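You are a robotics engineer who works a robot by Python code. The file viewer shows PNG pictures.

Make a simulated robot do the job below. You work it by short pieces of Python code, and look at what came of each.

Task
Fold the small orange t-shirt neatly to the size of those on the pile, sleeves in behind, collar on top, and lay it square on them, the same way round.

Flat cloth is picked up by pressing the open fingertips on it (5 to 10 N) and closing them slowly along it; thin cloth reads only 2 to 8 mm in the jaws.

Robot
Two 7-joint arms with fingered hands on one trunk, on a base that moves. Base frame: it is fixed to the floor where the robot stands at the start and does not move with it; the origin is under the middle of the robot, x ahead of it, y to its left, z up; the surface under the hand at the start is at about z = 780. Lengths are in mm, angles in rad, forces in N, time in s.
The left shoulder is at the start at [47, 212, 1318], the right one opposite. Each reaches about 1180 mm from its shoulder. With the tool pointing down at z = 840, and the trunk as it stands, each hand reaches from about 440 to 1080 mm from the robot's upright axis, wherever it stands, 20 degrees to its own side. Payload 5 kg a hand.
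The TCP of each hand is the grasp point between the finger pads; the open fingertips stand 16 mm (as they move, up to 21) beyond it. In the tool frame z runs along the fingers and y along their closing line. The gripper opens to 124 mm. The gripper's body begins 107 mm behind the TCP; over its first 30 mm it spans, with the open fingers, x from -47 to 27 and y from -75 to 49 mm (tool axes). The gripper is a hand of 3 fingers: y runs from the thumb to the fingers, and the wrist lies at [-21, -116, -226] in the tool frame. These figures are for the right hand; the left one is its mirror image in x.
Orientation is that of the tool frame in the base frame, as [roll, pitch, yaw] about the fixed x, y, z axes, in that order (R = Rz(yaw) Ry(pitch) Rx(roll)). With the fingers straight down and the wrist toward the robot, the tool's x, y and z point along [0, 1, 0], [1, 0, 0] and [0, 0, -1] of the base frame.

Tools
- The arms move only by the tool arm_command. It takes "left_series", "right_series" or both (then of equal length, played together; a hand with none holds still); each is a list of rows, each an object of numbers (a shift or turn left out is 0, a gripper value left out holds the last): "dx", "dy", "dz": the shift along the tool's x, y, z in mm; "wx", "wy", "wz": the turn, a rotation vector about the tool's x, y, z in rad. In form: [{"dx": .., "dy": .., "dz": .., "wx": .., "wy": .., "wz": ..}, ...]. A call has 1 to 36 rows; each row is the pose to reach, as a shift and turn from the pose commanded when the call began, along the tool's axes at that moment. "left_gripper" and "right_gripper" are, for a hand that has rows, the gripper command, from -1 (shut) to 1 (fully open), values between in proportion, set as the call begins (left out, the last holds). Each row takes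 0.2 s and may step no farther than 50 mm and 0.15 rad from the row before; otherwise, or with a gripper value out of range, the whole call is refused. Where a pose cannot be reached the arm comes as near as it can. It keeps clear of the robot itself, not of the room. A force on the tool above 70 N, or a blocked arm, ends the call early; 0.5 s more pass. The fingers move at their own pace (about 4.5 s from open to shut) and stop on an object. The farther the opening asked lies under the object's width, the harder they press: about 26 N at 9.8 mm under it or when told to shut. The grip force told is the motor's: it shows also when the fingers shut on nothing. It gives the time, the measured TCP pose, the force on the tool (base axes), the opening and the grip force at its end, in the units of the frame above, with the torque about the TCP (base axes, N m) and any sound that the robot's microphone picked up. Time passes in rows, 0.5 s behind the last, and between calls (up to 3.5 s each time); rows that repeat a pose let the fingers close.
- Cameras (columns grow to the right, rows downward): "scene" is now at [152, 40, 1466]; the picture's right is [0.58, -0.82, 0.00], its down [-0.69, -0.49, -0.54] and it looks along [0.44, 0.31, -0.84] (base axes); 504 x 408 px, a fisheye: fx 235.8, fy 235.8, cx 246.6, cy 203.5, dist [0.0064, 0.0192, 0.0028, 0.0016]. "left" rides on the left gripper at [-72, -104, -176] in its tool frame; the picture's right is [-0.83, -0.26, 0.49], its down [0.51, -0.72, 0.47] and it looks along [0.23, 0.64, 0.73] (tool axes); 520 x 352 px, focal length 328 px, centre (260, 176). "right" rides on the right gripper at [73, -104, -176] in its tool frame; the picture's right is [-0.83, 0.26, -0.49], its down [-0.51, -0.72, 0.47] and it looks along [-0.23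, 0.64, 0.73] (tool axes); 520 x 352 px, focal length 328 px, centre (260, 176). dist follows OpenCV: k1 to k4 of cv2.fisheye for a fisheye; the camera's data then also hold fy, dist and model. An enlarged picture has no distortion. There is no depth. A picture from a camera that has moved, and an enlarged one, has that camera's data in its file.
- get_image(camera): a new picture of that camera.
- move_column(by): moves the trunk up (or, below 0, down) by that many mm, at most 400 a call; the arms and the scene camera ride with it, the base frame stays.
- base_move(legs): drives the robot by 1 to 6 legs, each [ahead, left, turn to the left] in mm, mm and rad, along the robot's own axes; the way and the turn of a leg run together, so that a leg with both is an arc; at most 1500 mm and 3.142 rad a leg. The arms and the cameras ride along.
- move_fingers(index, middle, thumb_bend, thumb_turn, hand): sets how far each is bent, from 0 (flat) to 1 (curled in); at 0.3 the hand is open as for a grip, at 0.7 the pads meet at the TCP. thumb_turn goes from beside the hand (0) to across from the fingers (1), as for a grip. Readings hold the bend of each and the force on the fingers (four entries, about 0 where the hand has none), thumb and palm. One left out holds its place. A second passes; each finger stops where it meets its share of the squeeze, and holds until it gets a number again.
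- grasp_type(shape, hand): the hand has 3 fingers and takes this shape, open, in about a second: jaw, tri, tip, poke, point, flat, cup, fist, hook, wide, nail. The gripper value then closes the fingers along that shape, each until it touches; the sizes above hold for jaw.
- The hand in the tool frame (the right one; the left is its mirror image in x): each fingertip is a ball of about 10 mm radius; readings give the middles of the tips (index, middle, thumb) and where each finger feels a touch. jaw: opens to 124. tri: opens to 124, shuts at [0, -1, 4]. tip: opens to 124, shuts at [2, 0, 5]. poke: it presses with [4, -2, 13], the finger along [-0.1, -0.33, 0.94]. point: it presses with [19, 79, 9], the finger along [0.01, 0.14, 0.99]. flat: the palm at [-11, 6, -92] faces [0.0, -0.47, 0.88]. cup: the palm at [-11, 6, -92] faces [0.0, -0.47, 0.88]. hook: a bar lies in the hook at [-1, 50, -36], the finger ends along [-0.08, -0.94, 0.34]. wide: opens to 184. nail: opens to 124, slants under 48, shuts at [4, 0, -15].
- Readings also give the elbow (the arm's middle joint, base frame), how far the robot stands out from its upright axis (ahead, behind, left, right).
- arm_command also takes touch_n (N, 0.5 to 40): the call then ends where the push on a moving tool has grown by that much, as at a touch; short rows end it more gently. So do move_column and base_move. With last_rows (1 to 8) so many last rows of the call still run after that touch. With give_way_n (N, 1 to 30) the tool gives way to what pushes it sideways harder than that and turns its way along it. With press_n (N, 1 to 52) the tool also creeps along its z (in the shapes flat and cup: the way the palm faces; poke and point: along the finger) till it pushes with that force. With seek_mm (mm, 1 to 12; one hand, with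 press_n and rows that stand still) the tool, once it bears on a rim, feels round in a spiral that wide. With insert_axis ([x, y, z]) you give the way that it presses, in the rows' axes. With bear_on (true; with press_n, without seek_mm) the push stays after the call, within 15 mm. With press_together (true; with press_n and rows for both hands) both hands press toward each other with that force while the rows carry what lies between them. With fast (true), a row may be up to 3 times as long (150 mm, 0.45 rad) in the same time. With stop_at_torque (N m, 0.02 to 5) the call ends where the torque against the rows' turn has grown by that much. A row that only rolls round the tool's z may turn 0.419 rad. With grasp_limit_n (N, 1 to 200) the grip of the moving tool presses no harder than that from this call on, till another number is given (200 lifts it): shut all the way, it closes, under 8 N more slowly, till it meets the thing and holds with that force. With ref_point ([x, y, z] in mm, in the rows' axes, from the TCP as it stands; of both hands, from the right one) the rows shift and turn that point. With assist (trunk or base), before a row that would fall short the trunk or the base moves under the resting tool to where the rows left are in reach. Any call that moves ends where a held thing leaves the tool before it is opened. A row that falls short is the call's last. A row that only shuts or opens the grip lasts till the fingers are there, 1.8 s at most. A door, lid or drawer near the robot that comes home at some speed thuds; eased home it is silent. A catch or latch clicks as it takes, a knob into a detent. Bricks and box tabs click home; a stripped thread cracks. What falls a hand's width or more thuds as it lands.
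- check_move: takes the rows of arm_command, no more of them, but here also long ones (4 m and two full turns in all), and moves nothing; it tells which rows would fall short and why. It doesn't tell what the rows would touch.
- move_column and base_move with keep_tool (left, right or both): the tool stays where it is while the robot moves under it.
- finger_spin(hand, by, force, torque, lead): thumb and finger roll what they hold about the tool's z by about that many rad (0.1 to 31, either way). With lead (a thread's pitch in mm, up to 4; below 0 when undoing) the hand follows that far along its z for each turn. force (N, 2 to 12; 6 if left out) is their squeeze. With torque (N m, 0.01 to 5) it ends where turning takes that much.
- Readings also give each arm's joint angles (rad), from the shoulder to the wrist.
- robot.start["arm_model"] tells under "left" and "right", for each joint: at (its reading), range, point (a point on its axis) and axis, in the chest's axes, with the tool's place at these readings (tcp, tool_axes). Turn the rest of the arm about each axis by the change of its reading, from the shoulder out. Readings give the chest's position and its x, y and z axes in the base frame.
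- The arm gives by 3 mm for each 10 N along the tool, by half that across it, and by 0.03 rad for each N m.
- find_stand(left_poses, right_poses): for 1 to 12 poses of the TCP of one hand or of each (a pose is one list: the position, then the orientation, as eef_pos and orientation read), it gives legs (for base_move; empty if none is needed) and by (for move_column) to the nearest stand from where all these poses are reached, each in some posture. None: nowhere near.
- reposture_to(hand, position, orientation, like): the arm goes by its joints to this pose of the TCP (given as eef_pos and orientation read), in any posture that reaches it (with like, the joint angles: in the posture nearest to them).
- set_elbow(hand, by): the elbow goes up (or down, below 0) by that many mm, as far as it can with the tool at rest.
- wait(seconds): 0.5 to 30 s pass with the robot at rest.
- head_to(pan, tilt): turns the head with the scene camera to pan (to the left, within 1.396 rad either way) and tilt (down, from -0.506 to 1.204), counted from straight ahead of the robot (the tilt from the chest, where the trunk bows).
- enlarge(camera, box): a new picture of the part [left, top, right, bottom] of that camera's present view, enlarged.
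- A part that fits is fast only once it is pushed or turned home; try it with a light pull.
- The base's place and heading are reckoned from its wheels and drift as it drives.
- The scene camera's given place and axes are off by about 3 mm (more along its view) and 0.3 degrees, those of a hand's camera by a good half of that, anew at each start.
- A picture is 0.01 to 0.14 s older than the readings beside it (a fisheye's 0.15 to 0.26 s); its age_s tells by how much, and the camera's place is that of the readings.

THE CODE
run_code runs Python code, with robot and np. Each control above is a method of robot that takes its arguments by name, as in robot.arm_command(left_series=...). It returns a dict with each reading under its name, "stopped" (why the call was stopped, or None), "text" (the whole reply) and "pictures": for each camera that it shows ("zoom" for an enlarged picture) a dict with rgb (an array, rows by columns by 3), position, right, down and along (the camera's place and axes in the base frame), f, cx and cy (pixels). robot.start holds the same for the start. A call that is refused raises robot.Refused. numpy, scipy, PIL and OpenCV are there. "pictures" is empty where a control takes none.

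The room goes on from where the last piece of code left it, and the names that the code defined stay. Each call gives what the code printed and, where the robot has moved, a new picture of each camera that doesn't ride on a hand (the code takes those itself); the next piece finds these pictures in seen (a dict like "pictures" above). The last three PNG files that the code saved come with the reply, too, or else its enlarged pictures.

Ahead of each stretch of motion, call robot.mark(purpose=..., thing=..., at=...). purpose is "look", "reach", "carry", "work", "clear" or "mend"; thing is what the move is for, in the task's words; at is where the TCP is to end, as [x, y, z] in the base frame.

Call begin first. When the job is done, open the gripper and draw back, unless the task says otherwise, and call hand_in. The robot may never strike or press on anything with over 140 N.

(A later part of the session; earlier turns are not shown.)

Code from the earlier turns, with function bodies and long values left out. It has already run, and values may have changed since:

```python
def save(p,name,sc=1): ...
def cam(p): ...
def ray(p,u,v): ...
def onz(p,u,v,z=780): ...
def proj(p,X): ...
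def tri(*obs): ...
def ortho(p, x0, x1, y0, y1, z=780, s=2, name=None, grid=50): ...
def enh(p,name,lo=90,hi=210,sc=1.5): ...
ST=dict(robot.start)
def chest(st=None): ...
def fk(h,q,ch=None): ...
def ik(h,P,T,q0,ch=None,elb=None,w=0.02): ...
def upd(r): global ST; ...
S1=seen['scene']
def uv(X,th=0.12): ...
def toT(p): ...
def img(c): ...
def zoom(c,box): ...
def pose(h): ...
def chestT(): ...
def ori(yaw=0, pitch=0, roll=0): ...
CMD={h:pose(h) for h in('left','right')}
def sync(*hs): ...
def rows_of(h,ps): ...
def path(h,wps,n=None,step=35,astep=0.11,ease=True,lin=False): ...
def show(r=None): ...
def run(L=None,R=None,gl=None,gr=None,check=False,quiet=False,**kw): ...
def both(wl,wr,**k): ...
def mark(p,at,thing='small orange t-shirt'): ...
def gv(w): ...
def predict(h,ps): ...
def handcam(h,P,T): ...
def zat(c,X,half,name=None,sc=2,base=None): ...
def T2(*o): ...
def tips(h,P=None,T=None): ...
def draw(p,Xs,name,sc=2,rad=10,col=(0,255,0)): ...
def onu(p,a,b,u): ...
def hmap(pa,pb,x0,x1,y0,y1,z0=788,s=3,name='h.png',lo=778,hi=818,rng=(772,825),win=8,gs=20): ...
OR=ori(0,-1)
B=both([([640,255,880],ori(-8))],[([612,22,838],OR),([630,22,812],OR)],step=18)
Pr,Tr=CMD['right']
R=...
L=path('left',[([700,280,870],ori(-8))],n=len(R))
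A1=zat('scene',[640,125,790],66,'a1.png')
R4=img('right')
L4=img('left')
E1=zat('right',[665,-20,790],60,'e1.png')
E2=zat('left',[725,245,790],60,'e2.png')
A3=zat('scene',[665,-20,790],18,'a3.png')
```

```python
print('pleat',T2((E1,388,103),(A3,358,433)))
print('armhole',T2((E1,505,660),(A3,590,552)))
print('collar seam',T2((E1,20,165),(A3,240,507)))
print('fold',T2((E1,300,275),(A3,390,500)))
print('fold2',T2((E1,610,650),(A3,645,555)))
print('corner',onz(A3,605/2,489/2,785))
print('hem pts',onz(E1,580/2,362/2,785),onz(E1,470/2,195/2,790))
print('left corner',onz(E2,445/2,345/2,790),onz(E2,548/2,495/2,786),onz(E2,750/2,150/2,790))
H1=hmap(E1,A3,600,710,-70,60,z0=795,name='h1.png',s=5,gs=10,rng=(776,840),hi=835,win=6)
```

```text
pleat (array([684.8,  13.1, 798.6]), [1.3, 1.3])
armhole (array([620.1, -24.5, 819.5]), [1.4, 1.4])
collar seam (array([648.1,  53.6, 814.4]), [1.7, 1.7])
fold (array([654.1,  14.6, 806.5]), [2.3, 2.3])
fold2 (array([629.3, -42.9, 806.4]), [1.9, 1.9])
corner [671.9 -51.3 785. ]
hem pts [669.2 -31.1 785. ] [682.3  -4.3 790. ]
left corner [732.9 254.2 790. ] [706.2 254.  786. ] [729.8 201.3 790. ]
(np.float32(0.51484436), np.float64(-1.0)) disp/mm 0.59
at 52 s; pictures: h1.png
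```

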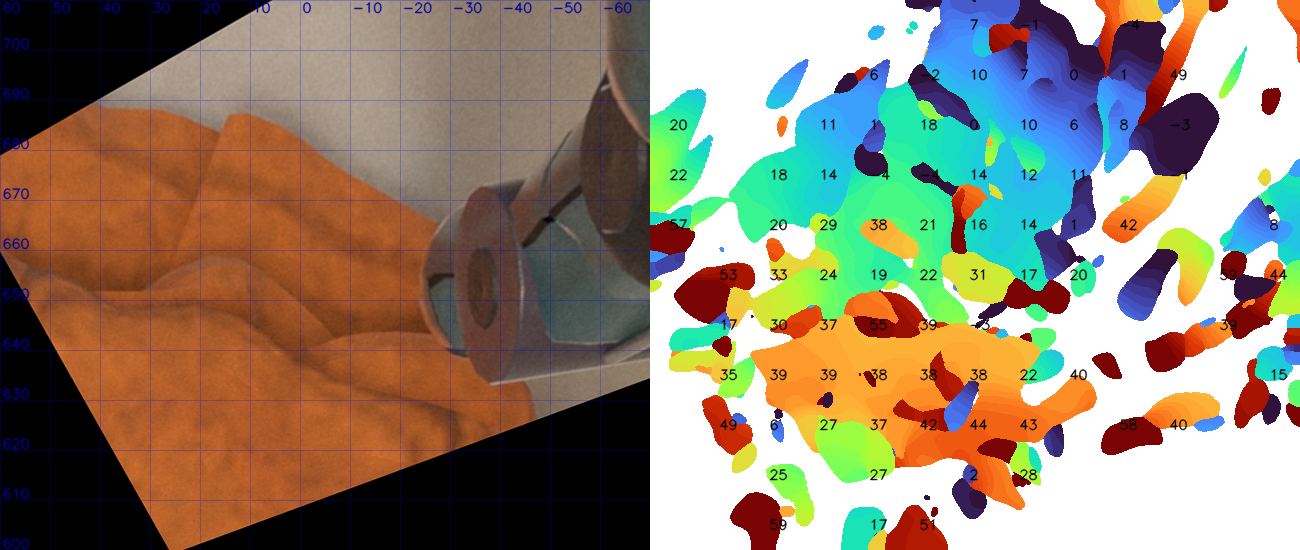

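```python
OL=ori(-8); OR=ori(-5,3)
mark('reach',[686,-34,800])
B=both([([697,245,840],OL),([698,240,812],OL)],[([688,-32,845],OR),([688,-34,815],OR),([686,-34,802],OR)],step=14)
r=run(**B,gl=gv(46),gr=gv(46))
E1=zat('right',[665,-30,790],70,'e1.png'); E2=zat('left',[700,245,790],70,'e2.png')
```

```text
t 53.6 stopped None | ["left joints allow a turn about the tool's z of: [1.92, -1.92]", "right joints allow a turn about the tool's z of: [2.793, -2.269]"]
left P [697.4 239.2 811.1] cmd [697.4 239.2 811.1] aerr 0.0 w 44.5 gf 0.1 F [0.2 0.1 0.2] elb [250.9 561.4 984.9] q [1.072, 0.216, -0.836, 1.365, 0.29, -1.225, 0.646]
right P [686.9 -33.2 802.1] cmd [686.9 -33.2 802.1] aerr 0.0 w 43.8 gf 0.1 F [-0.  -0.1  2.2] elb [129.2 -89.  921. ] q [0.764, 0.335, -0.173, 1.497, 0.25, -1.194, 0.225]
at 54 s; pictures: scene, e1.png, e2.png
```

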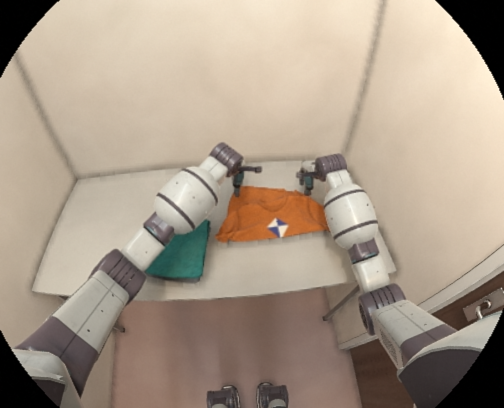

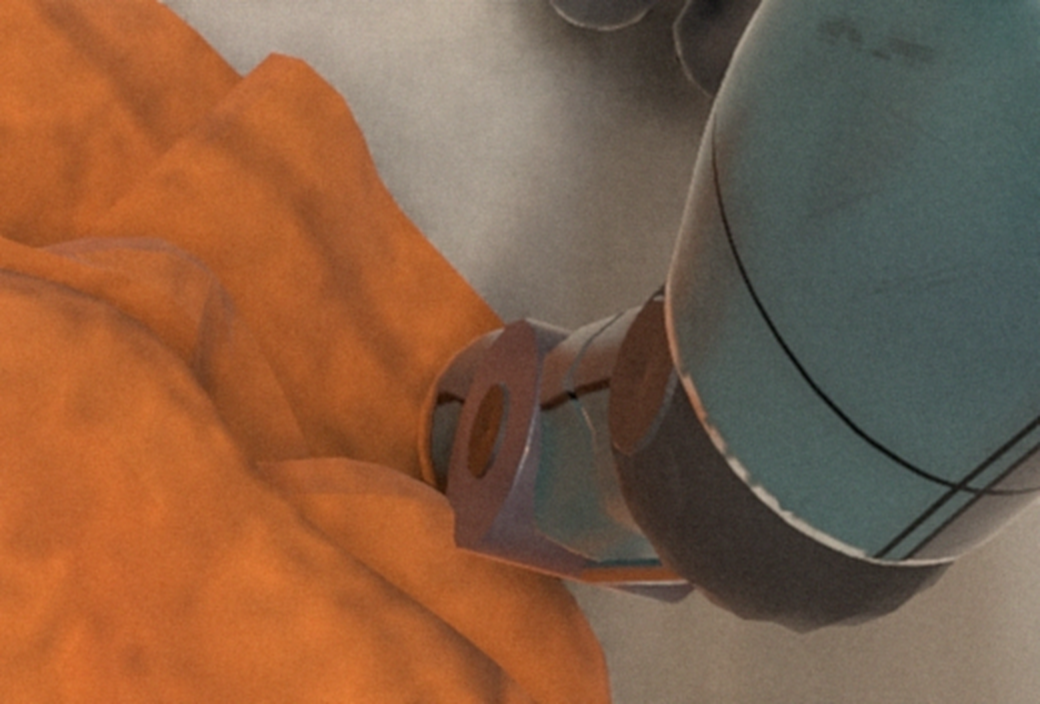

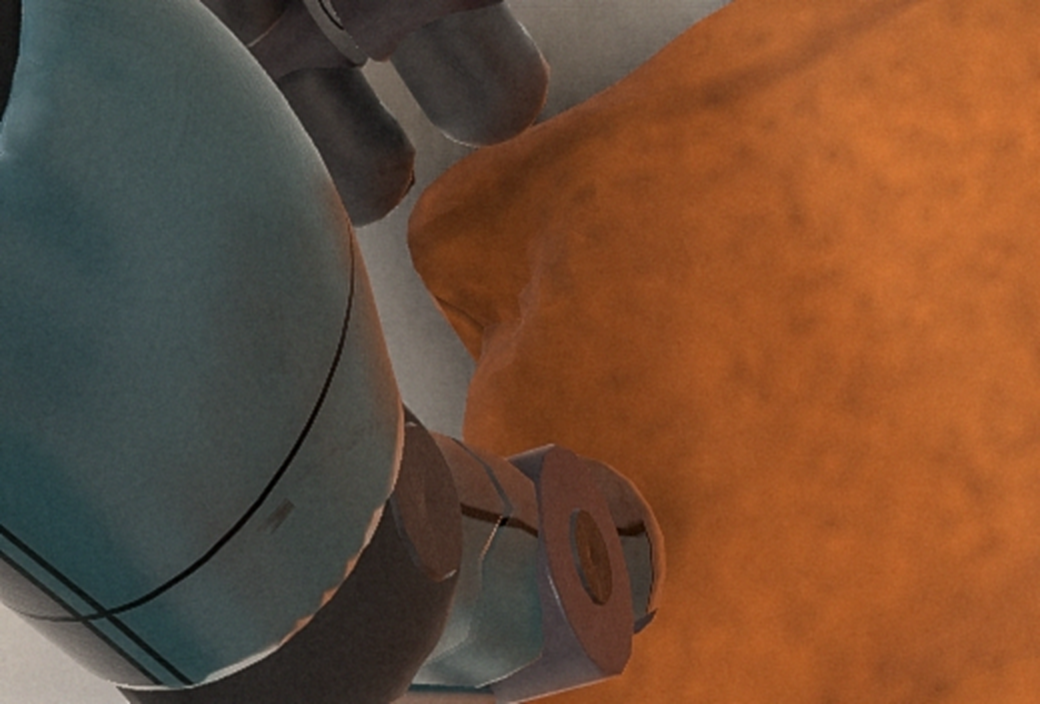

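```python
mark('work',[742,-42,801])
r=run(R=path('right',[[742,-42,801.5]],step=10),press_n=3)
P=pose('right')[0]
OR=ori(-5,0)
r=run(R=path('right',[(P+[-6,1,13],ori(-5,2)),(P+[-36,5,13],OR),(P+[-41,6,6],OR)],step=12))
E1=zat('right',[690,-30,790],80,'e1.png')
A1=zat('scene',[640,125,790],66,'a1.png')
```

```text
t 55.4 stopped None | ["right joints allow a turn about the tool's z of: [2.094, -1.571]"]
left P [697.4 239.4 810.8] cmd [697.4 239.2 811.1] aerr 0.001 w 44.5 gf 0.0 F [ 0.4 -0.1  0.2] elb [250.9 561.4 984.9] q [1.072, 0.216, -0.836, 1.365, 0.288, -1.225, 0.646]
right P [741.2 -42.9 802.2] cmd [741.2 -42.9 802.2] aerr 0.0 w 43.9 gf 0.1 F [-0.9  0.1  3. ] elb [178.  -78.5 947.2] q [0.887, 0.312, -0.188, 1.307, 0.26, -1.133, 0.182]
t 57.1 stopped None | ["right joints allow a turn about the tool's z of: [2.443, -1.92]"]
left P [697.6 239.1 811.2] cmd [697.4 239.2 811.1] aerr 0.0 w 44.5 gf 0.1 F [ 0.3 -0.3  0.2] elb [250.9 561.4 984.9] q [1.072, 0.216, -0.836, 1.365, 0.29, -1.225, 0.646]
right P [700.4 -36.6 807. ] cmd [700.4 -36.6 807. ] aerr 0.0 w 45.4 gf 0.0 F [-0.1  0.3 -0.1] elb [151.  -85.6 932. ] q [0.82, 0.328, -0.182, 1.438, 0.253, -1.232, 0.215]
at 58 s; pictures: scene, e1.png, a1.png
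```

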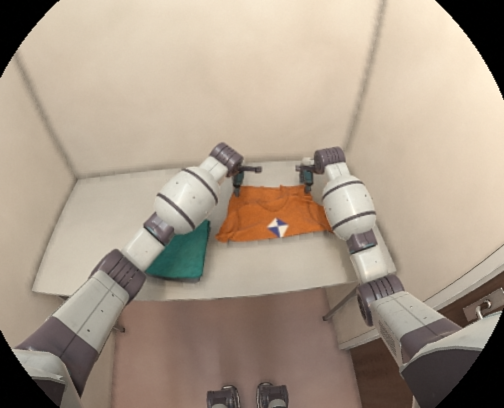

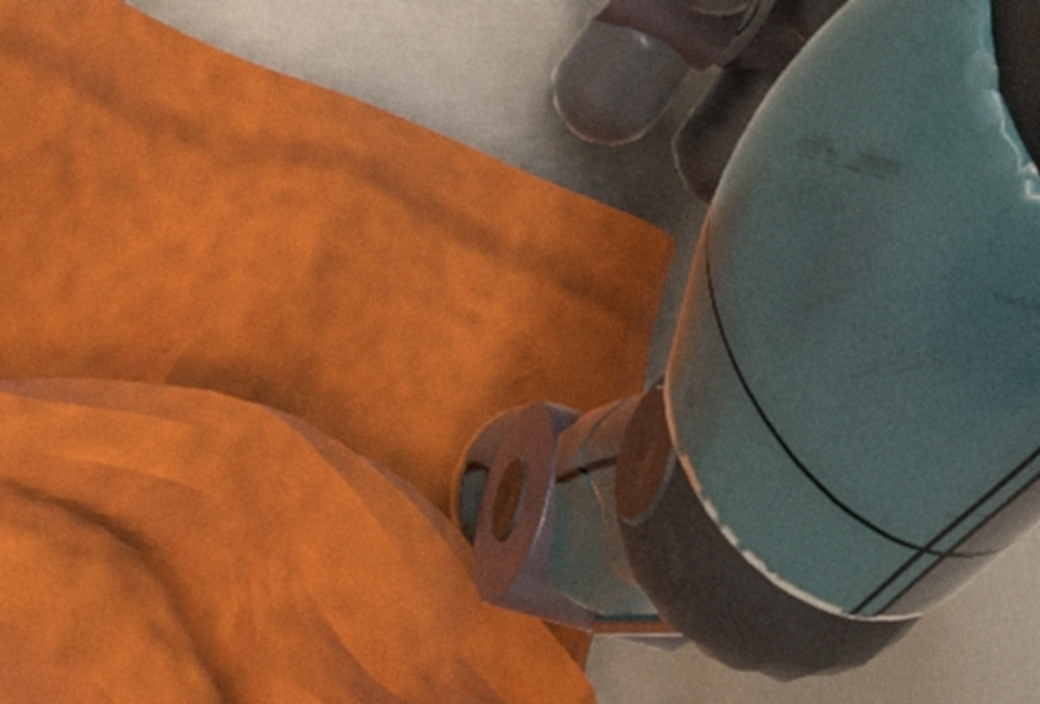

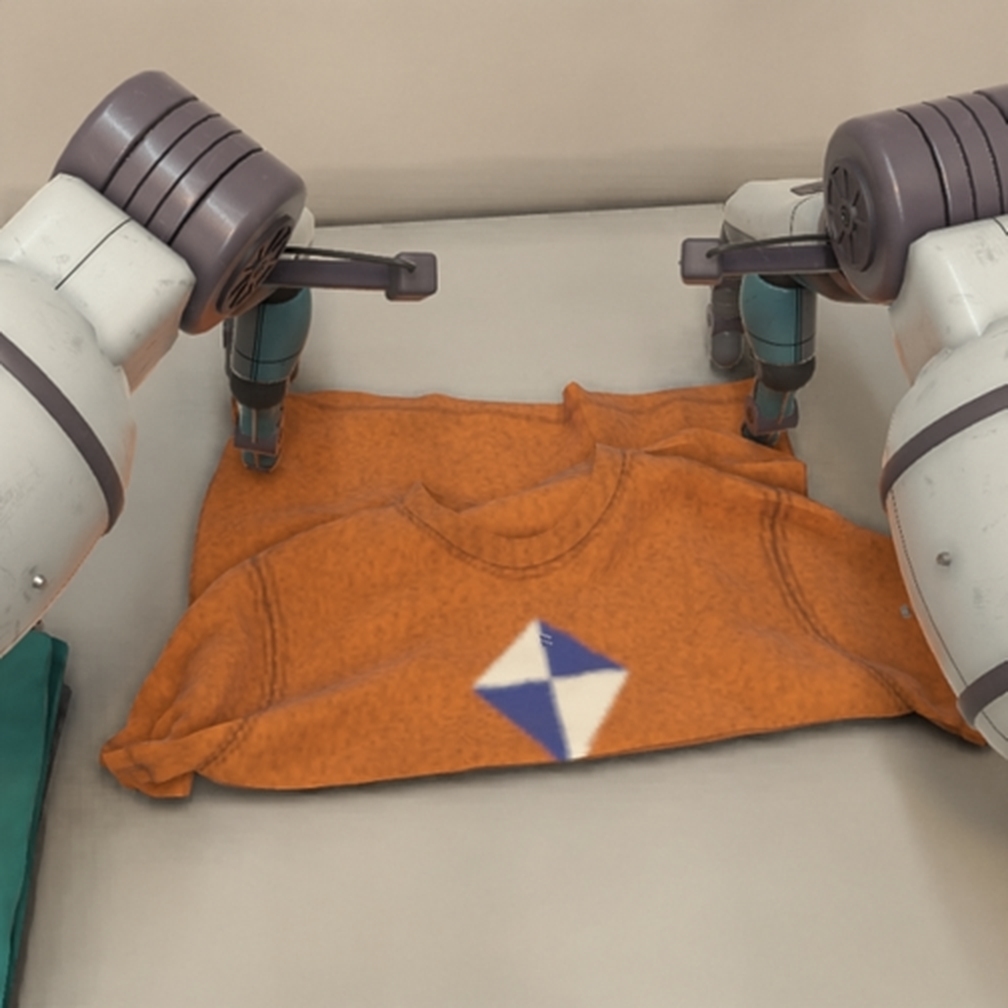

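```python
print(onz(E1,672/2,237/2,786),onz(E1,400/2,115/2,786),tips('right'))
mark('work',[702,-34,799])
L=path('left',[[698,240,802]],n=3)+[(np.array([698,240,802.]),OL)]*2
R=path('right',[[702,-34,802]],n=3)+[(np.array([702,-34,802.]),OR)]*2
r=run(L=L,R=R,press_n=6)
print(tips('left'),tips('right'))
```

```text
[721.6 -53.5 786. ] [721.  -2. 786.] [[733.6 -31.5 802.2]
 [732.4 -54.9 802. ]
 [667.4 -33.8 804. ]]
t 59.3 stopped None | ["left joints allow a turn about the tool's z of: [1.92, -1.92]", "right joints allow a turn about the tool's z of: [2.269, -1.92]"]
left P [697.5 240.1 792.7] cmd [697.5 240.1 792.7] aerr 0.0 w 45.0 gf 0.1 F [-0.4  0.3  5.4] elb [245.5 559.2 979.2] q [1.054, 0.211, -0.838, 1.339, 0.267, -1.185, 0.651]
right P [701.9 -34.9 799.7] cmd [701.9 -34.9 799.7] aerr 0.0 w 45.4 gf 0.1 F [ 0.  -0.5  7.6] elb [154.3 -83.7 933.9] q [0.827, 0.325, -0.187, 1.412, 0.26, -1.222, 0.204]
[[727.4 227.3 788.3]
 [731.3 251.2 788.4]
 [663.6 244.4 788.3]] [[734.8 -28.  794.1]
 [734.  -52.9 794.4]
 [668.6 -33.7 796. ]]
at 59 s; pictures: scene
```

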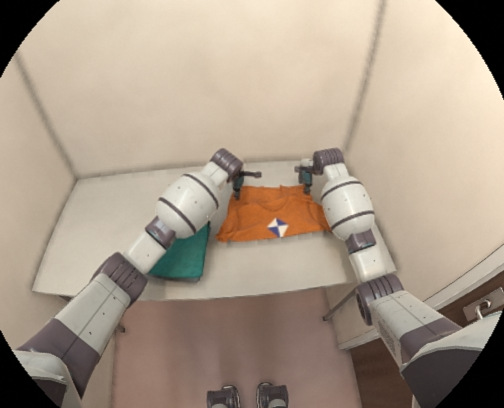

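```python
r=run(L=[CMD['left']]*10,R=[CMD['right']]*10,gl=-1,gr=-1,press_n=6)
print(ST['left_fingertips'],ST['right_fingertips'])
B=both([([699,244,815],OL),([700,256,860],ori(-8,4))],[([702,-36,820],OR),([700,-42,862],ori(-5,4))],step=16)
r=run(**B)
print(ST['left_fingertips'],ST['right_fingertips'])
A1=zat('scene',[640,125,790],66,'a1.png')
R4=img('right');L4=img('left')
save({'rgb':np.concatenate([L4['rgb'],R4['rgb']],1)},'hands.png',1.6)
```

```text
t 63.4 stopped None | ["left joints allow a turn about the tool's z of: [1.92, -1.92]", "right joints allow a turn about the tool's z of: [2.269, -1.92]"]
left P [697.7 240.2 793. ] cmd [697.7 240.2 793. ] aerr 0.0 w 0.0 gf 25.7 F [0.7 0.9 6.1] elb [245.5 559.2 979.2] q [1.054, 0.211, -0.836, 1.339, 0.269, -1.187, 0.651]
right P [702.1 -33.8 800.4] cmd [702.1 -33.8 800.4] aerr 0.0 w 0.0 gf 25.7 F [-0.4  0.   5.8] elb [154.3 -82.8 933. ] q [0.826, 0.323, -0.187, 1.414, 0.258, -1.222, 0.206]
[[-11.8, 4.4, 5.5], [15.2, 3.7, 3.3], [-1.2, -12.7, 4.0]] [[8.9, 3.4, 5.0], [-15.1, 2.5, 3.7], [-1.3, -12.6, 4.0]]
t 65.2 stopped None | ["left joints allow a turn about the tool's z of: [2.269, -2.269]", "right joints allow a turn about the tool's z of: [2.967, -2.443]"]
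left P [701.  255.2 856.5] cmd [701.  255.2 856.5] aerr 0.0 w 0.0 gf 25.7 F [ 0.2 -0.3 -0.4] elb [248.1 580.8 986. ] q [1.068, 0.255, -0.803, 1.47, 0.265, -1.255, 0.649]
right P [700.7 -42.7 858.7] cmd [700.7 -42.7 858.7] aerr 0.0 w 0.0 gf 26.1 F [ 0.   0.3 -0.1] elb [149.9 -95.3 935.1] q [0.82, 0.349, -0.161, 1.536, 0.258, -1.267, 0.222]
[[-11.8, 4.4, 5.5], [15.2, 3.7, 3.3], [-1.2, -12.7, 4.0]] [[9.0, 3.6, 4.8], [-15.1, 2.5, 3.7], [-1.3, -12.6, 4.0]]
at 65 s; pictures: scene, a1.png, hands.png
```

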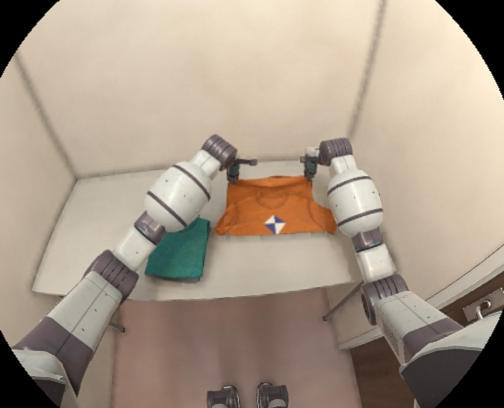

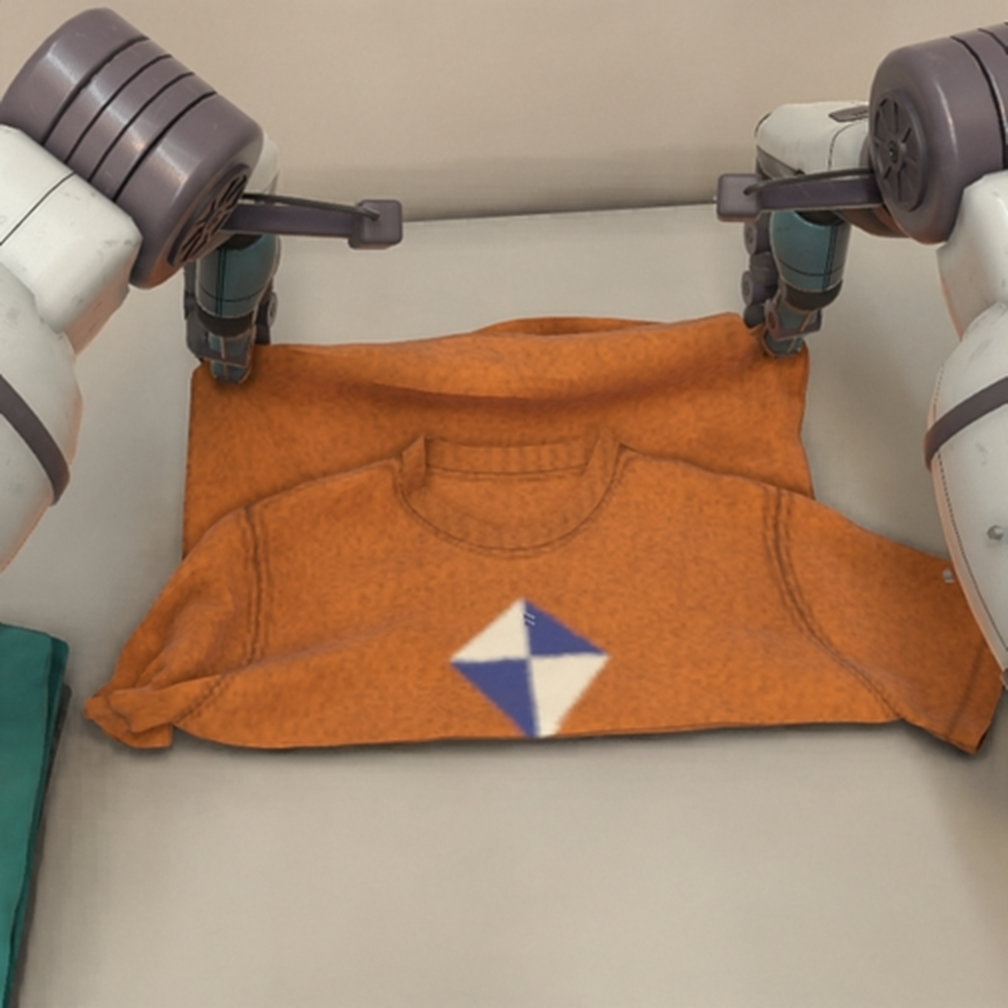

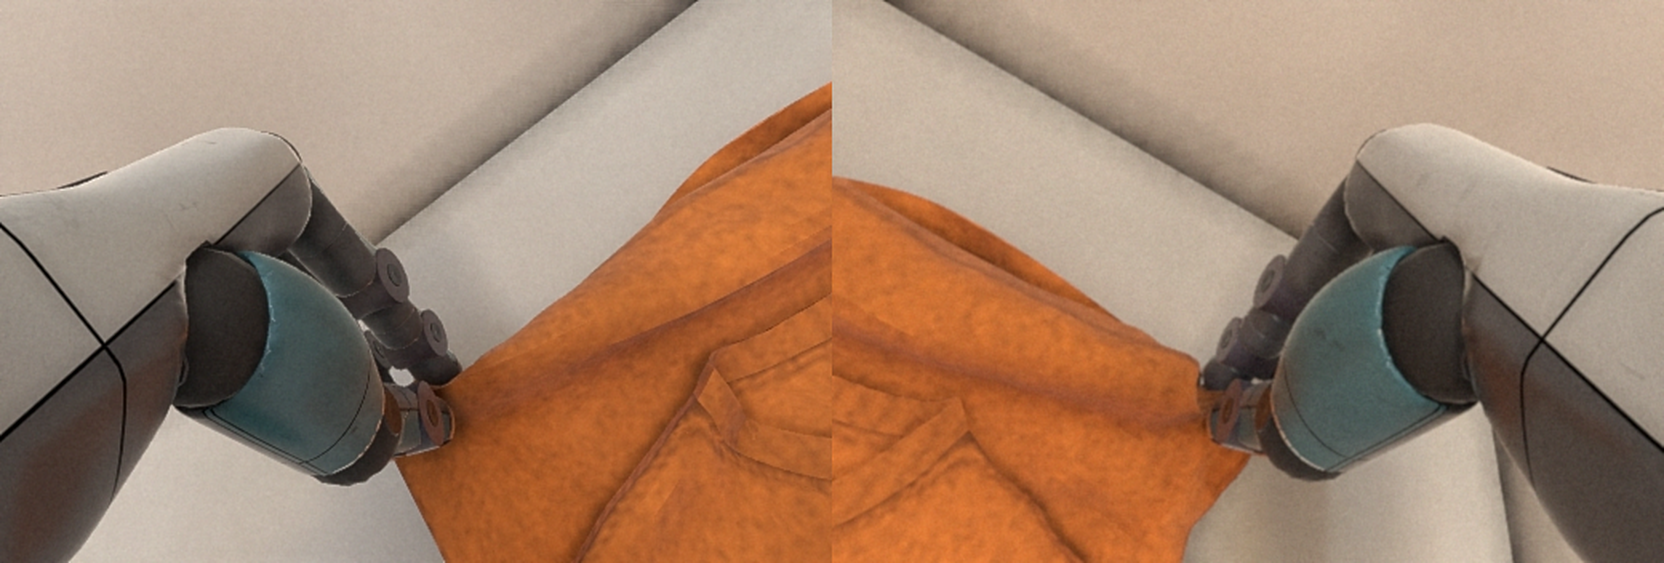

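```python
wl=[([680,266,960],ori(-8,12)),([610,272,1130],ori(-8,28)),([560,272,1275],ori(-8,45))]
wr=[([680,-42,962],ori(-6,12)),([610,-40,1133],ori(-8,28)),([560,-40,1278],ori(-10,45))]
B=both(wl,wr,step=30)
run(**B,check=True); print(len(B['L'])); predict('right',B['R'])
mark('work',[560,272,1275])
r=run(**B)
A1=zat('scene',[560,120,1080],90,'a1.png')
```

```text
every row is in reach
left fingertips at the last pose, as now bent (base frame): [[530.0, 325.0, 1274.0], [529.0, 352.0, 1274.0], [517.0, 336.0, 1263.0]]
right fingertips at the last pose, as now bent (base frame): [[566.0, 34.0, 1276.0], [564.0, 10.0, 1276.0], [555.0, 24.0, 1266.0]]
16
right 0 [697.7 -42.6 879.5] [0.82, 0.36, -0.15, 1.58, 0.25, -1.28, 0.23] 0.0 elb [147.9 -98.8 935.3]
right 4 [673.6 -41.8 983.3] [0.8, 0.38, -0.11, 1.82, 0.23, -1.36, 0.28] 0.0 elb [ 138.4 -112.8  935.8]
right 8 [ 623.9  -40.2 1099.1] [0.78, 0.41, -0.06, 2.08, 0.19, -1.43, 0.32] 0.0 elb [ 128.8 -126.7  936.9]
right 12 [ 582.1  -40.  1211. ] [0.81, 0.43, -0.02, 2.27, 0.14, -1.46, 0.35] 0.0 elb [ 140.  -135.8  948.4]
right 15 [ 560.  -40. 1278.] [0.86, 0.44, -0.0, 2.35, 0.11, -1.46, 0.35] 0.0 elb [ 156.3 -139.7  961.3]
t 69.1 stopped None | ["left joints allow a turn about the tool's z of: [4.887, -1.396]", "right joints allow a turn about the tool's z of: [2.094, -4.363]"]
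left P [ 558.6  273.2 1274.3] cmd [ 558.6  273.2 1274.3] aerr 0.0 w 0.0 gf 25.6 F [ 0.1 -0.5 -0.6] elb [ 275.6  643.  1043. ] q [1.192, 0.386, -0.709, 2.304, -0.016, -1.543, 0.761]
right P [ 558.5  -40.5 1277. ] cmd [ 558.5  -40.5 1277. ] aerr 0.0 w 0.0 gf 26.6 F [ 0.2 -0.1 -0.7] elb [ 155.7 -140.3  961. ] q [0.859, 0.438, 0.0, 2.354, 0.12, -1.466, 0.354]
at 69 s; pictures: scene, a1.png
```

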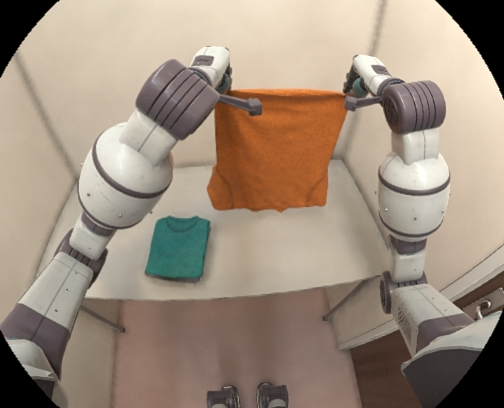

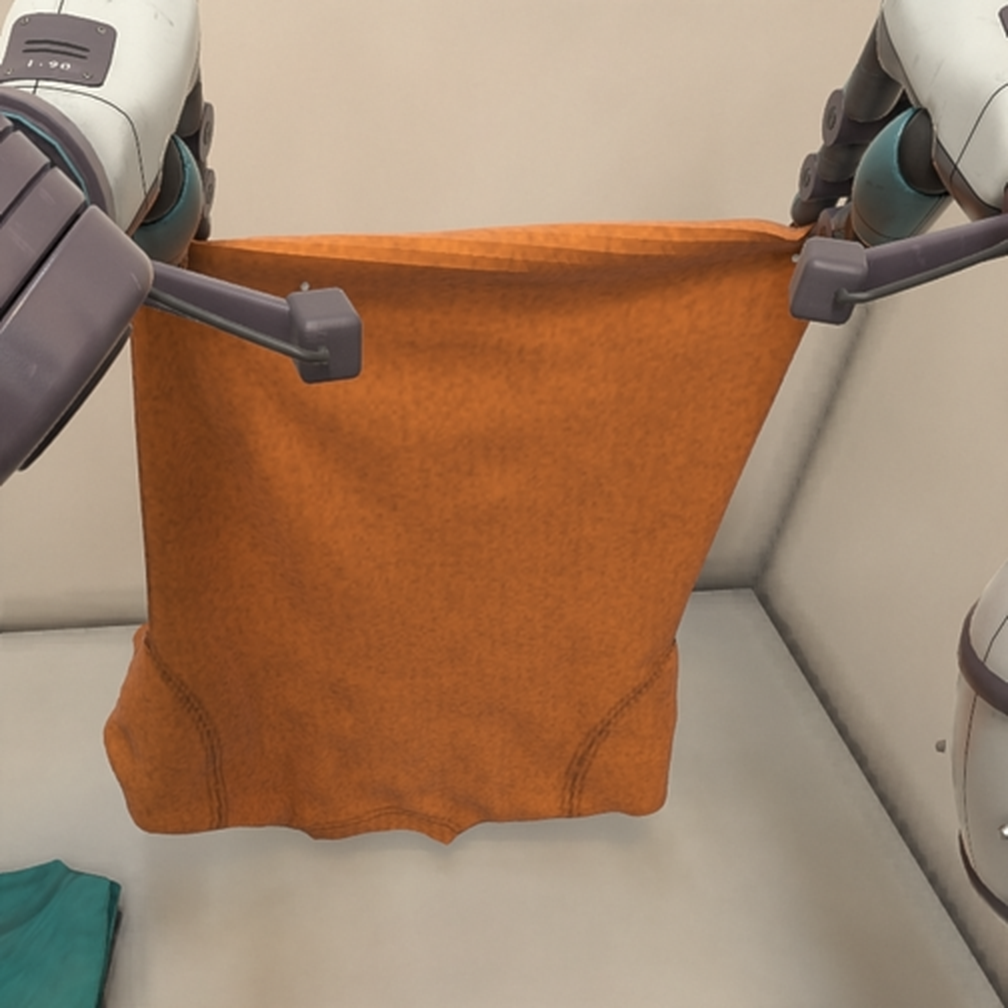

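```python
for n,(a,b) in dict(collar=(447,843),shL=(150,832),shR=(660,812),pitL=(147,640),pitR=(676,640),slL=(105,740)).items(): print(n,onu(A1,a,b,565))
A2=zat('scene',[565,300,920],26,'a2.png'); A3=zat('scene',[565,-50,920],26,'a3.png')
R4=img('right');L4=img('left')
save({'rgb':np.concatenate([L4['rgb'],R4['rgb']],1)},'hands.png',1.6)
```

```text
collar [565.   92.5 811.4]
shL [565.  324.3 850.7]
shR [565.  -76.1 831.2]
pitL [ 565.   308.5 1037. ]
pitR [ 565.   -39.3 1010. ]
slL [565.  345.4 951.4]
at 72 s; pictures: a2.png, a3.png, hands.png
```

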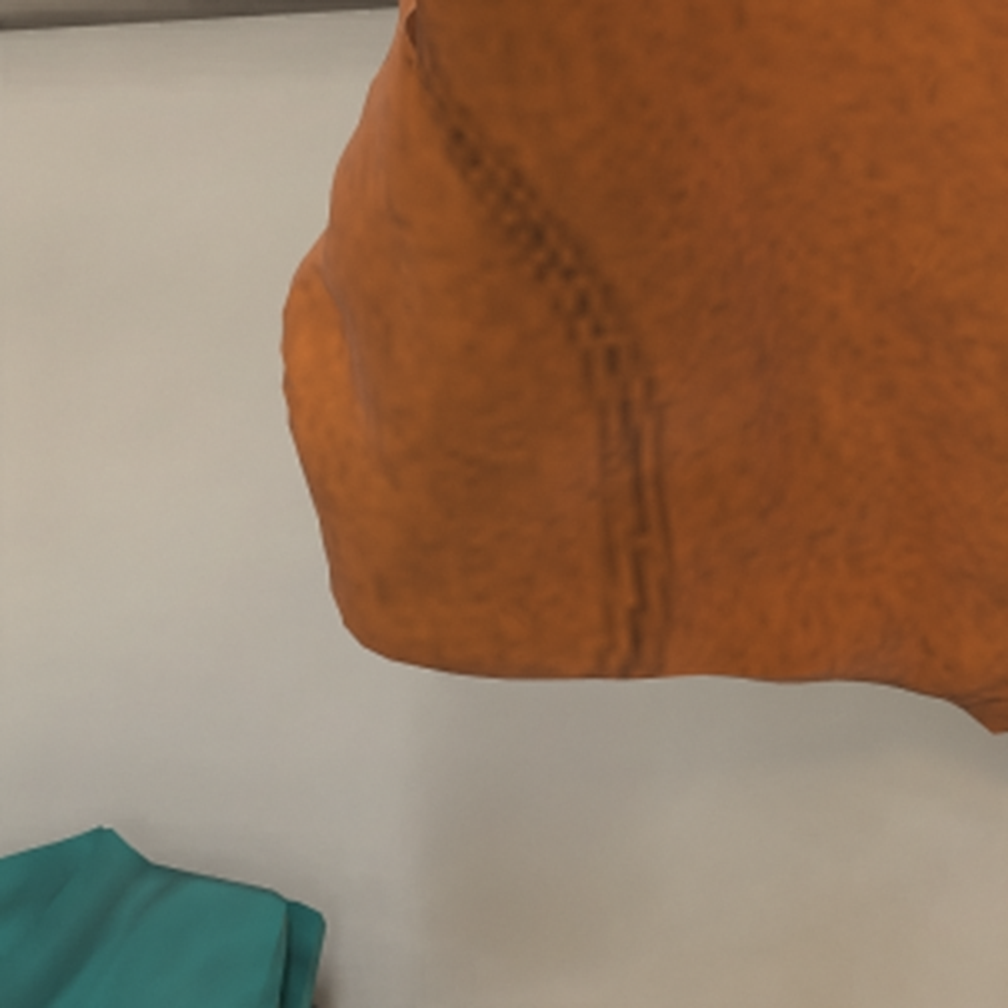

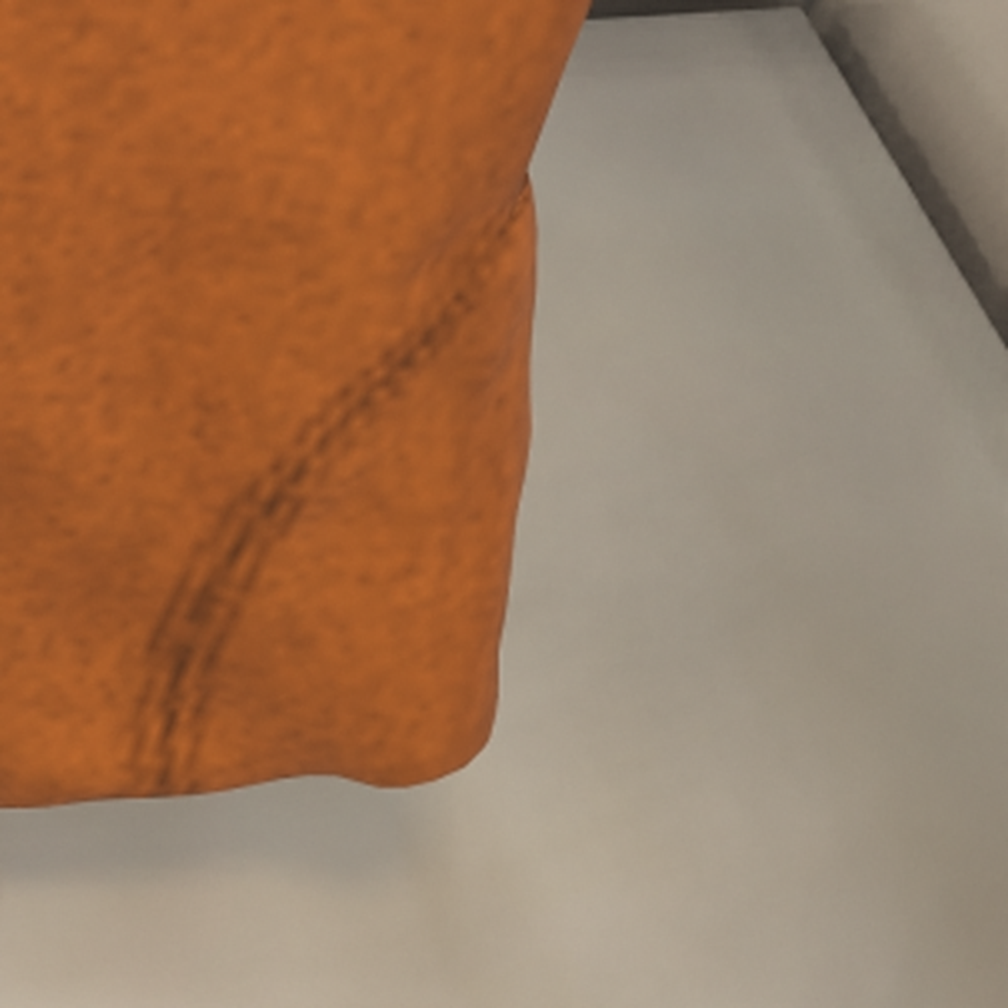

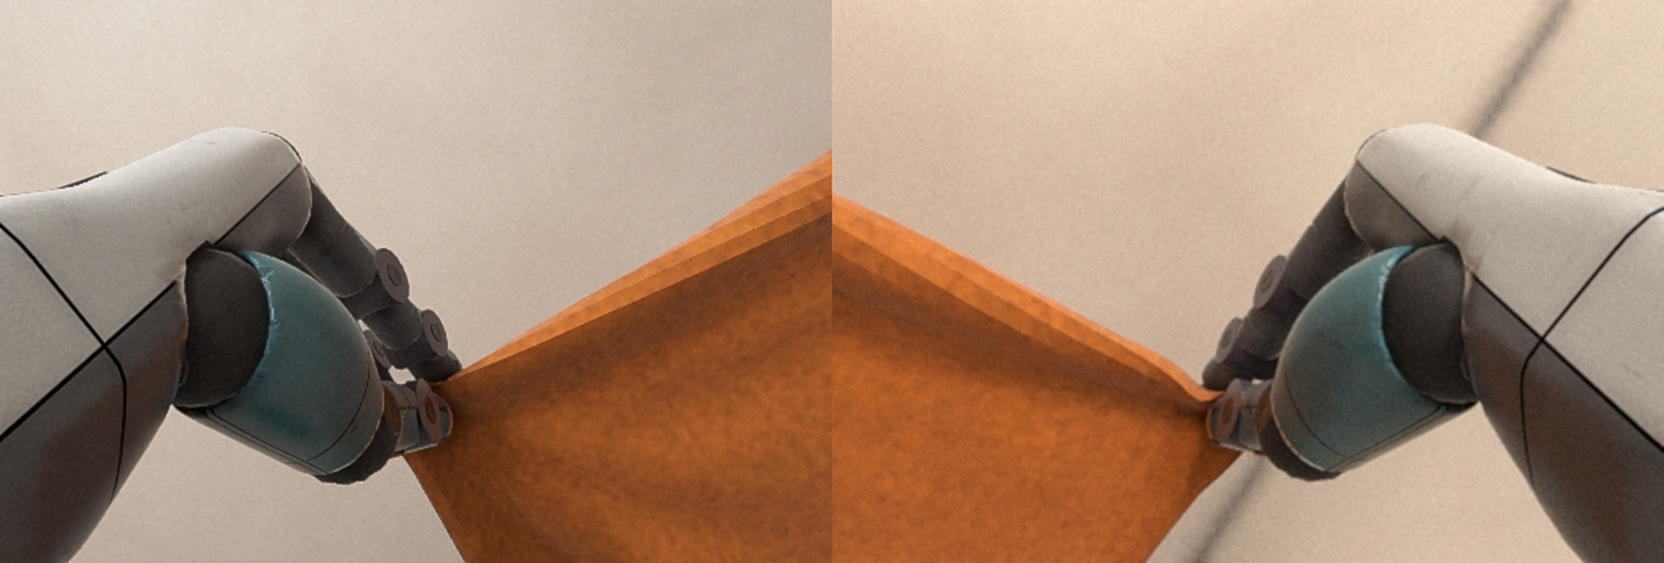

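```python
mark('work',[388,272,1275])
r=upd(robot.base_move(legs=[[-170,0,0]])); sync(); show(r)
print(ST['robot x, y, heading'],ST['stands out'])
vl,vr=262,-51
wl=[([305,vl,1268],ori(-8,40)),([298,vl,1238],ori(-8,38)),([340,vl,1196],ori(-8,36)),([470,vl,1085],ori(-8,30)),([620,vl,940],ori(-8,25)),([725,vl,845],ori(-8,22))]
wr=[([p[0],vr,p[2]+4],o) for (p,_),o in zip(wl,[ori(-10,40),ori(-10,38),ori(-10,36),ori(-10,30),ori(-10,25),ori(-10,22)])]
B=both(wl,wr,step=24); print(len(B['L']))
run(**B,check=True); predict('right',B['R']); predict('left',B['L'])
```

```text
t 73.6 stopped None | []
left P [ 390.6  272.7 1273.7] cmd [ 390.6  272.7 1273.7] aerr 0.0 w 0.0 gf 26.4 F [ 0.5 -0.4 -0.4] elb [ 108.4  643.7 1042.9] q [1.192, 0.386, -0.709, 2.304, -0.017, -1.543, 0.761]
right P [ 389.8  -41.4 1276.9] cmd [ 389.8  -41.4 1276.9] aerr 0.0 w 0.0 gf 26.0 F [ 0.2  0.6 -0.1] elb [ -15.6 -140.   960. ] q [0.853, 0.438, 0.002, 2.356, 0.119, -1.457, 0.354]
[-334.7, 239.2, 0.1] [720.0, 260.0, 460.0, 500.0]
31
right hand would fall short: row 5, 6, 7 (row 5: joint 4 at its end (1 is at the shoulder); short by 11.0 mm and 0.017 rad; another posture of the arm reaches the last pose; with assist the robot looks for a place from which the rows are in reach)
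left fingertips at the last pose, as now bent (base frame): [[696.0, 334.0, 842.0], [695.0, 361.0, 843.0], [681.0, 346.0, 838.0]]
right fingertips at the last pose, as now bent (base frame): [[731.0, 44.0, 846.0], [729.0, 20.0, 846.0], [716.0, 35.0, 841.0]]
right 0 [ 365.9  -44.4 1276.7] [0.84, 0.45, 0.03, 2.41, 0.15, -1.51, 0.35] 0.0 elb [ -22.8 -146.3  958.9]
right 4 [ 302.4  -51.  1268. ] [1.1, -0.4, 0.53, 2.51, -0.14, -1.74, -0.65] 5.3 elb [  75.3  232.2 1016.8]
right 8 [ 346.3  -51.  1194.2] [0.94, -0.4, 0.52, 2.42, -0.09, -1.58, -0.6] 0.0 elb [ 24.6 233.4 968.9]
right 12 [ 422.4  -51.  1129.7] [0.91, -0.4, 0.52, 2.21, -0.1, -1.4, -0.57] 0.0 elb [ 14.  232.1 959.9]
right 16 [ 499.6  -51.  1061.4] [0.93, -0.37, 0.54, 1.97, -0.12, -1.22, -0.55] 0.0 elb [ 20.4 220.8 959.8]
right 20 [571.8 -51.  990.5] [0.96, -0.33, 0.57, 1.71, -0.13, -1.05, -0.52] 0.0 elb [ 36.2 200.5 964.4]
right 24 [639.6 -51.  925.8] [1.03, -0.27, 0.59, 1.42, -0.15, -0.88, -0.47] 0.0 elb [ 63.7 171.6 979.1]
right 28 [699.6 -51.  871.5] [1.12, -0.2, 0.62, 1.1, -0.19, -0.71, -0.42] 0.0 elb [  98.3  135.4 1005.9]
right 30 [725. -51. 849.] [1.18, -0.16, 0.63, 0.93, -0.22, -0.63, -0.38] 0.0 elb [ 116.8  114.7 1024.4]
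left 0 [ 366.7  269.4 1273.5] [1.19, 0.37, -0.72, 2.35, -0.02, -1.61, 0.76] 0.0 elb [ 110.1  637.8 1042. ]
left 4 [ 302.7  262.  1264.6] [1.2, 0.32, -0.75, 2.46, -0.01, -1.82, 0.76] 0.0 elb [ 117.4  614.1 1040.1]
left 8 [ 345.7  262.  1190.7] [1.1, 0.38, -0.77, 2.36, -0.02, -1.66, 0.79] 0.0 elb [  81.2  639.6 1008.4]
left 12 [ 422.   262.  1126.1] [1.06, 0.4, -0.77, 2.16, 0.01, -1.47, 0.8] 0.0 elb [ 69.  647.  999.2]
left 16 [ 499.3  262.  1057.7] [1.06, 0.38, -0.78, 1.92, 0.03, -1.28, 0.79] 0.0 elb [ 70.9 638.  996.8]
left 20 [571.6 262.  986.7] [1.09, 0.33, -0.8, 1.66, 0.04, -1.09, 0.77] 0.0 elb [ 81.4 616.3 998.4]
left 24 [639.5 262.  921.9] [1.14, 0.26, -0.82, 1.36, 0.07, -0.91, 0.75] 0.0 elb [ 102.3  582.  1009.6]
left 28 [699.5 262.  867.6] [1.21, 0.16, -0.83, 1.03, 0.1, -0.73, 0.71] 0.0 elb [ 129.6  536.4 1032.9]
left 30 [725. 262. 845.] [1.26, 0.11, -0.84, 0.85, 0.12, -0.63, 0.68] 0.0 elb [ 144.2  508.8 1050.4]
at 74 s; pictures: scene
```

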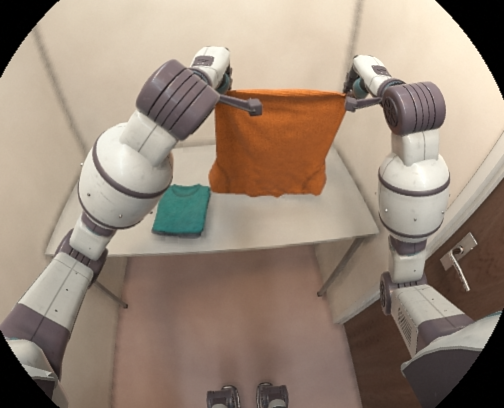

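```python
S3=toT(seen['scene']); S1T=toT(S1)
print('handle',tri((S1T,484,305),(S3,456,249)), 'neck',tri((S1T,478,311),(S3,450,253)))
vl,vr=268,-45
wl=[([322,vl,1266],ori(-8,32)),([312,vl,1238],ori(-8,30)),([350,vl,1198],ori(-8,30)),([470,vl,1088],ori(-8,28)),([615,vl,945],ori(-8,25)),([722,vl,845],ori(-8,22))]
wr=[([p[0],vr,p[2]+4],o) for (p,_),o in zip(wl,[ori(-8,32),ori(-8,30),ori(-8,30),ori(-10,28),ori(-10,25),ori(-10,22)])]
B=both(wl,wr,step=24); print(len(B['L']))
run(**B,check=True)
```

```text
handle (array([  32.9, -316. , 1042.6]), [0.4534416610653014, 0.453441661065245]) neck (array([  26.7, -283.3, 1042.5]), [0.5871615812877784, 0.5871615812876957])
29
every row is in reach
left fingertips at the last pose, as now bent (base frame): [[692.0, 339.0, 842.0], [691.0, 366.0, 843.0], [678.0, 352.0, 838.0]]
right fingertips at the last pose, as now bent (base frame): [[728.0, 50.0, 846.0], [725.0, 26.0, 846.0], [713.0, 40.0, 841.0]]
at 77 s; pictures: scene
```

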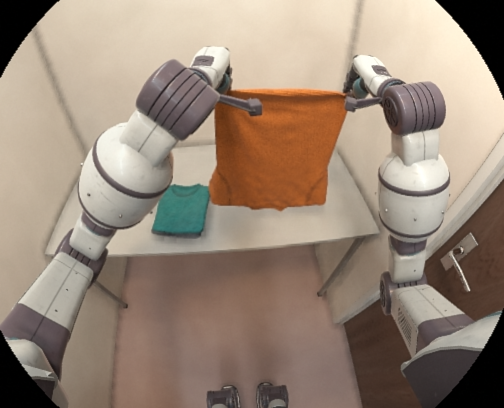

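```python
mark('work',[722,268,845])
r=run(**B)
A1=zat('scene',[520,112,790],75,'a1.png')
O=ortho(A1,250,820,-200,430,z=784,s=1.8,name='o1.png')
```

```text
t 84.3 stopped None | ["left joints allow a turn about the tool's z of: [0.524, -1.222]", "right joints allow a turn about the tool's z of: [1.396, -1.047]"]
left P [722.5 268.1 845. ] cmd [722. 268. 845.] aerr 0.003 w 0.0 gf 26.2 F [-0.1  0.1  0.1] elb [ 139.   511.2 1044.2] q [1.243, 0.108, -0.801, 0.866, 0.112, -0.635, 0.653]
right P [722.7 -45.1 849. ] cmd [722. -45. 849.] aerr 0.007 w 0.0 gf 26.0 F [ 0.2  0.2 -0.2] elb [  86.3  -29.2 1000. ] q [1.089, 0.206, -0.187, 0.946, 0.021, -0.668, 0.298]
at 84 s; pictures: scene, a1.png, o1.png
```

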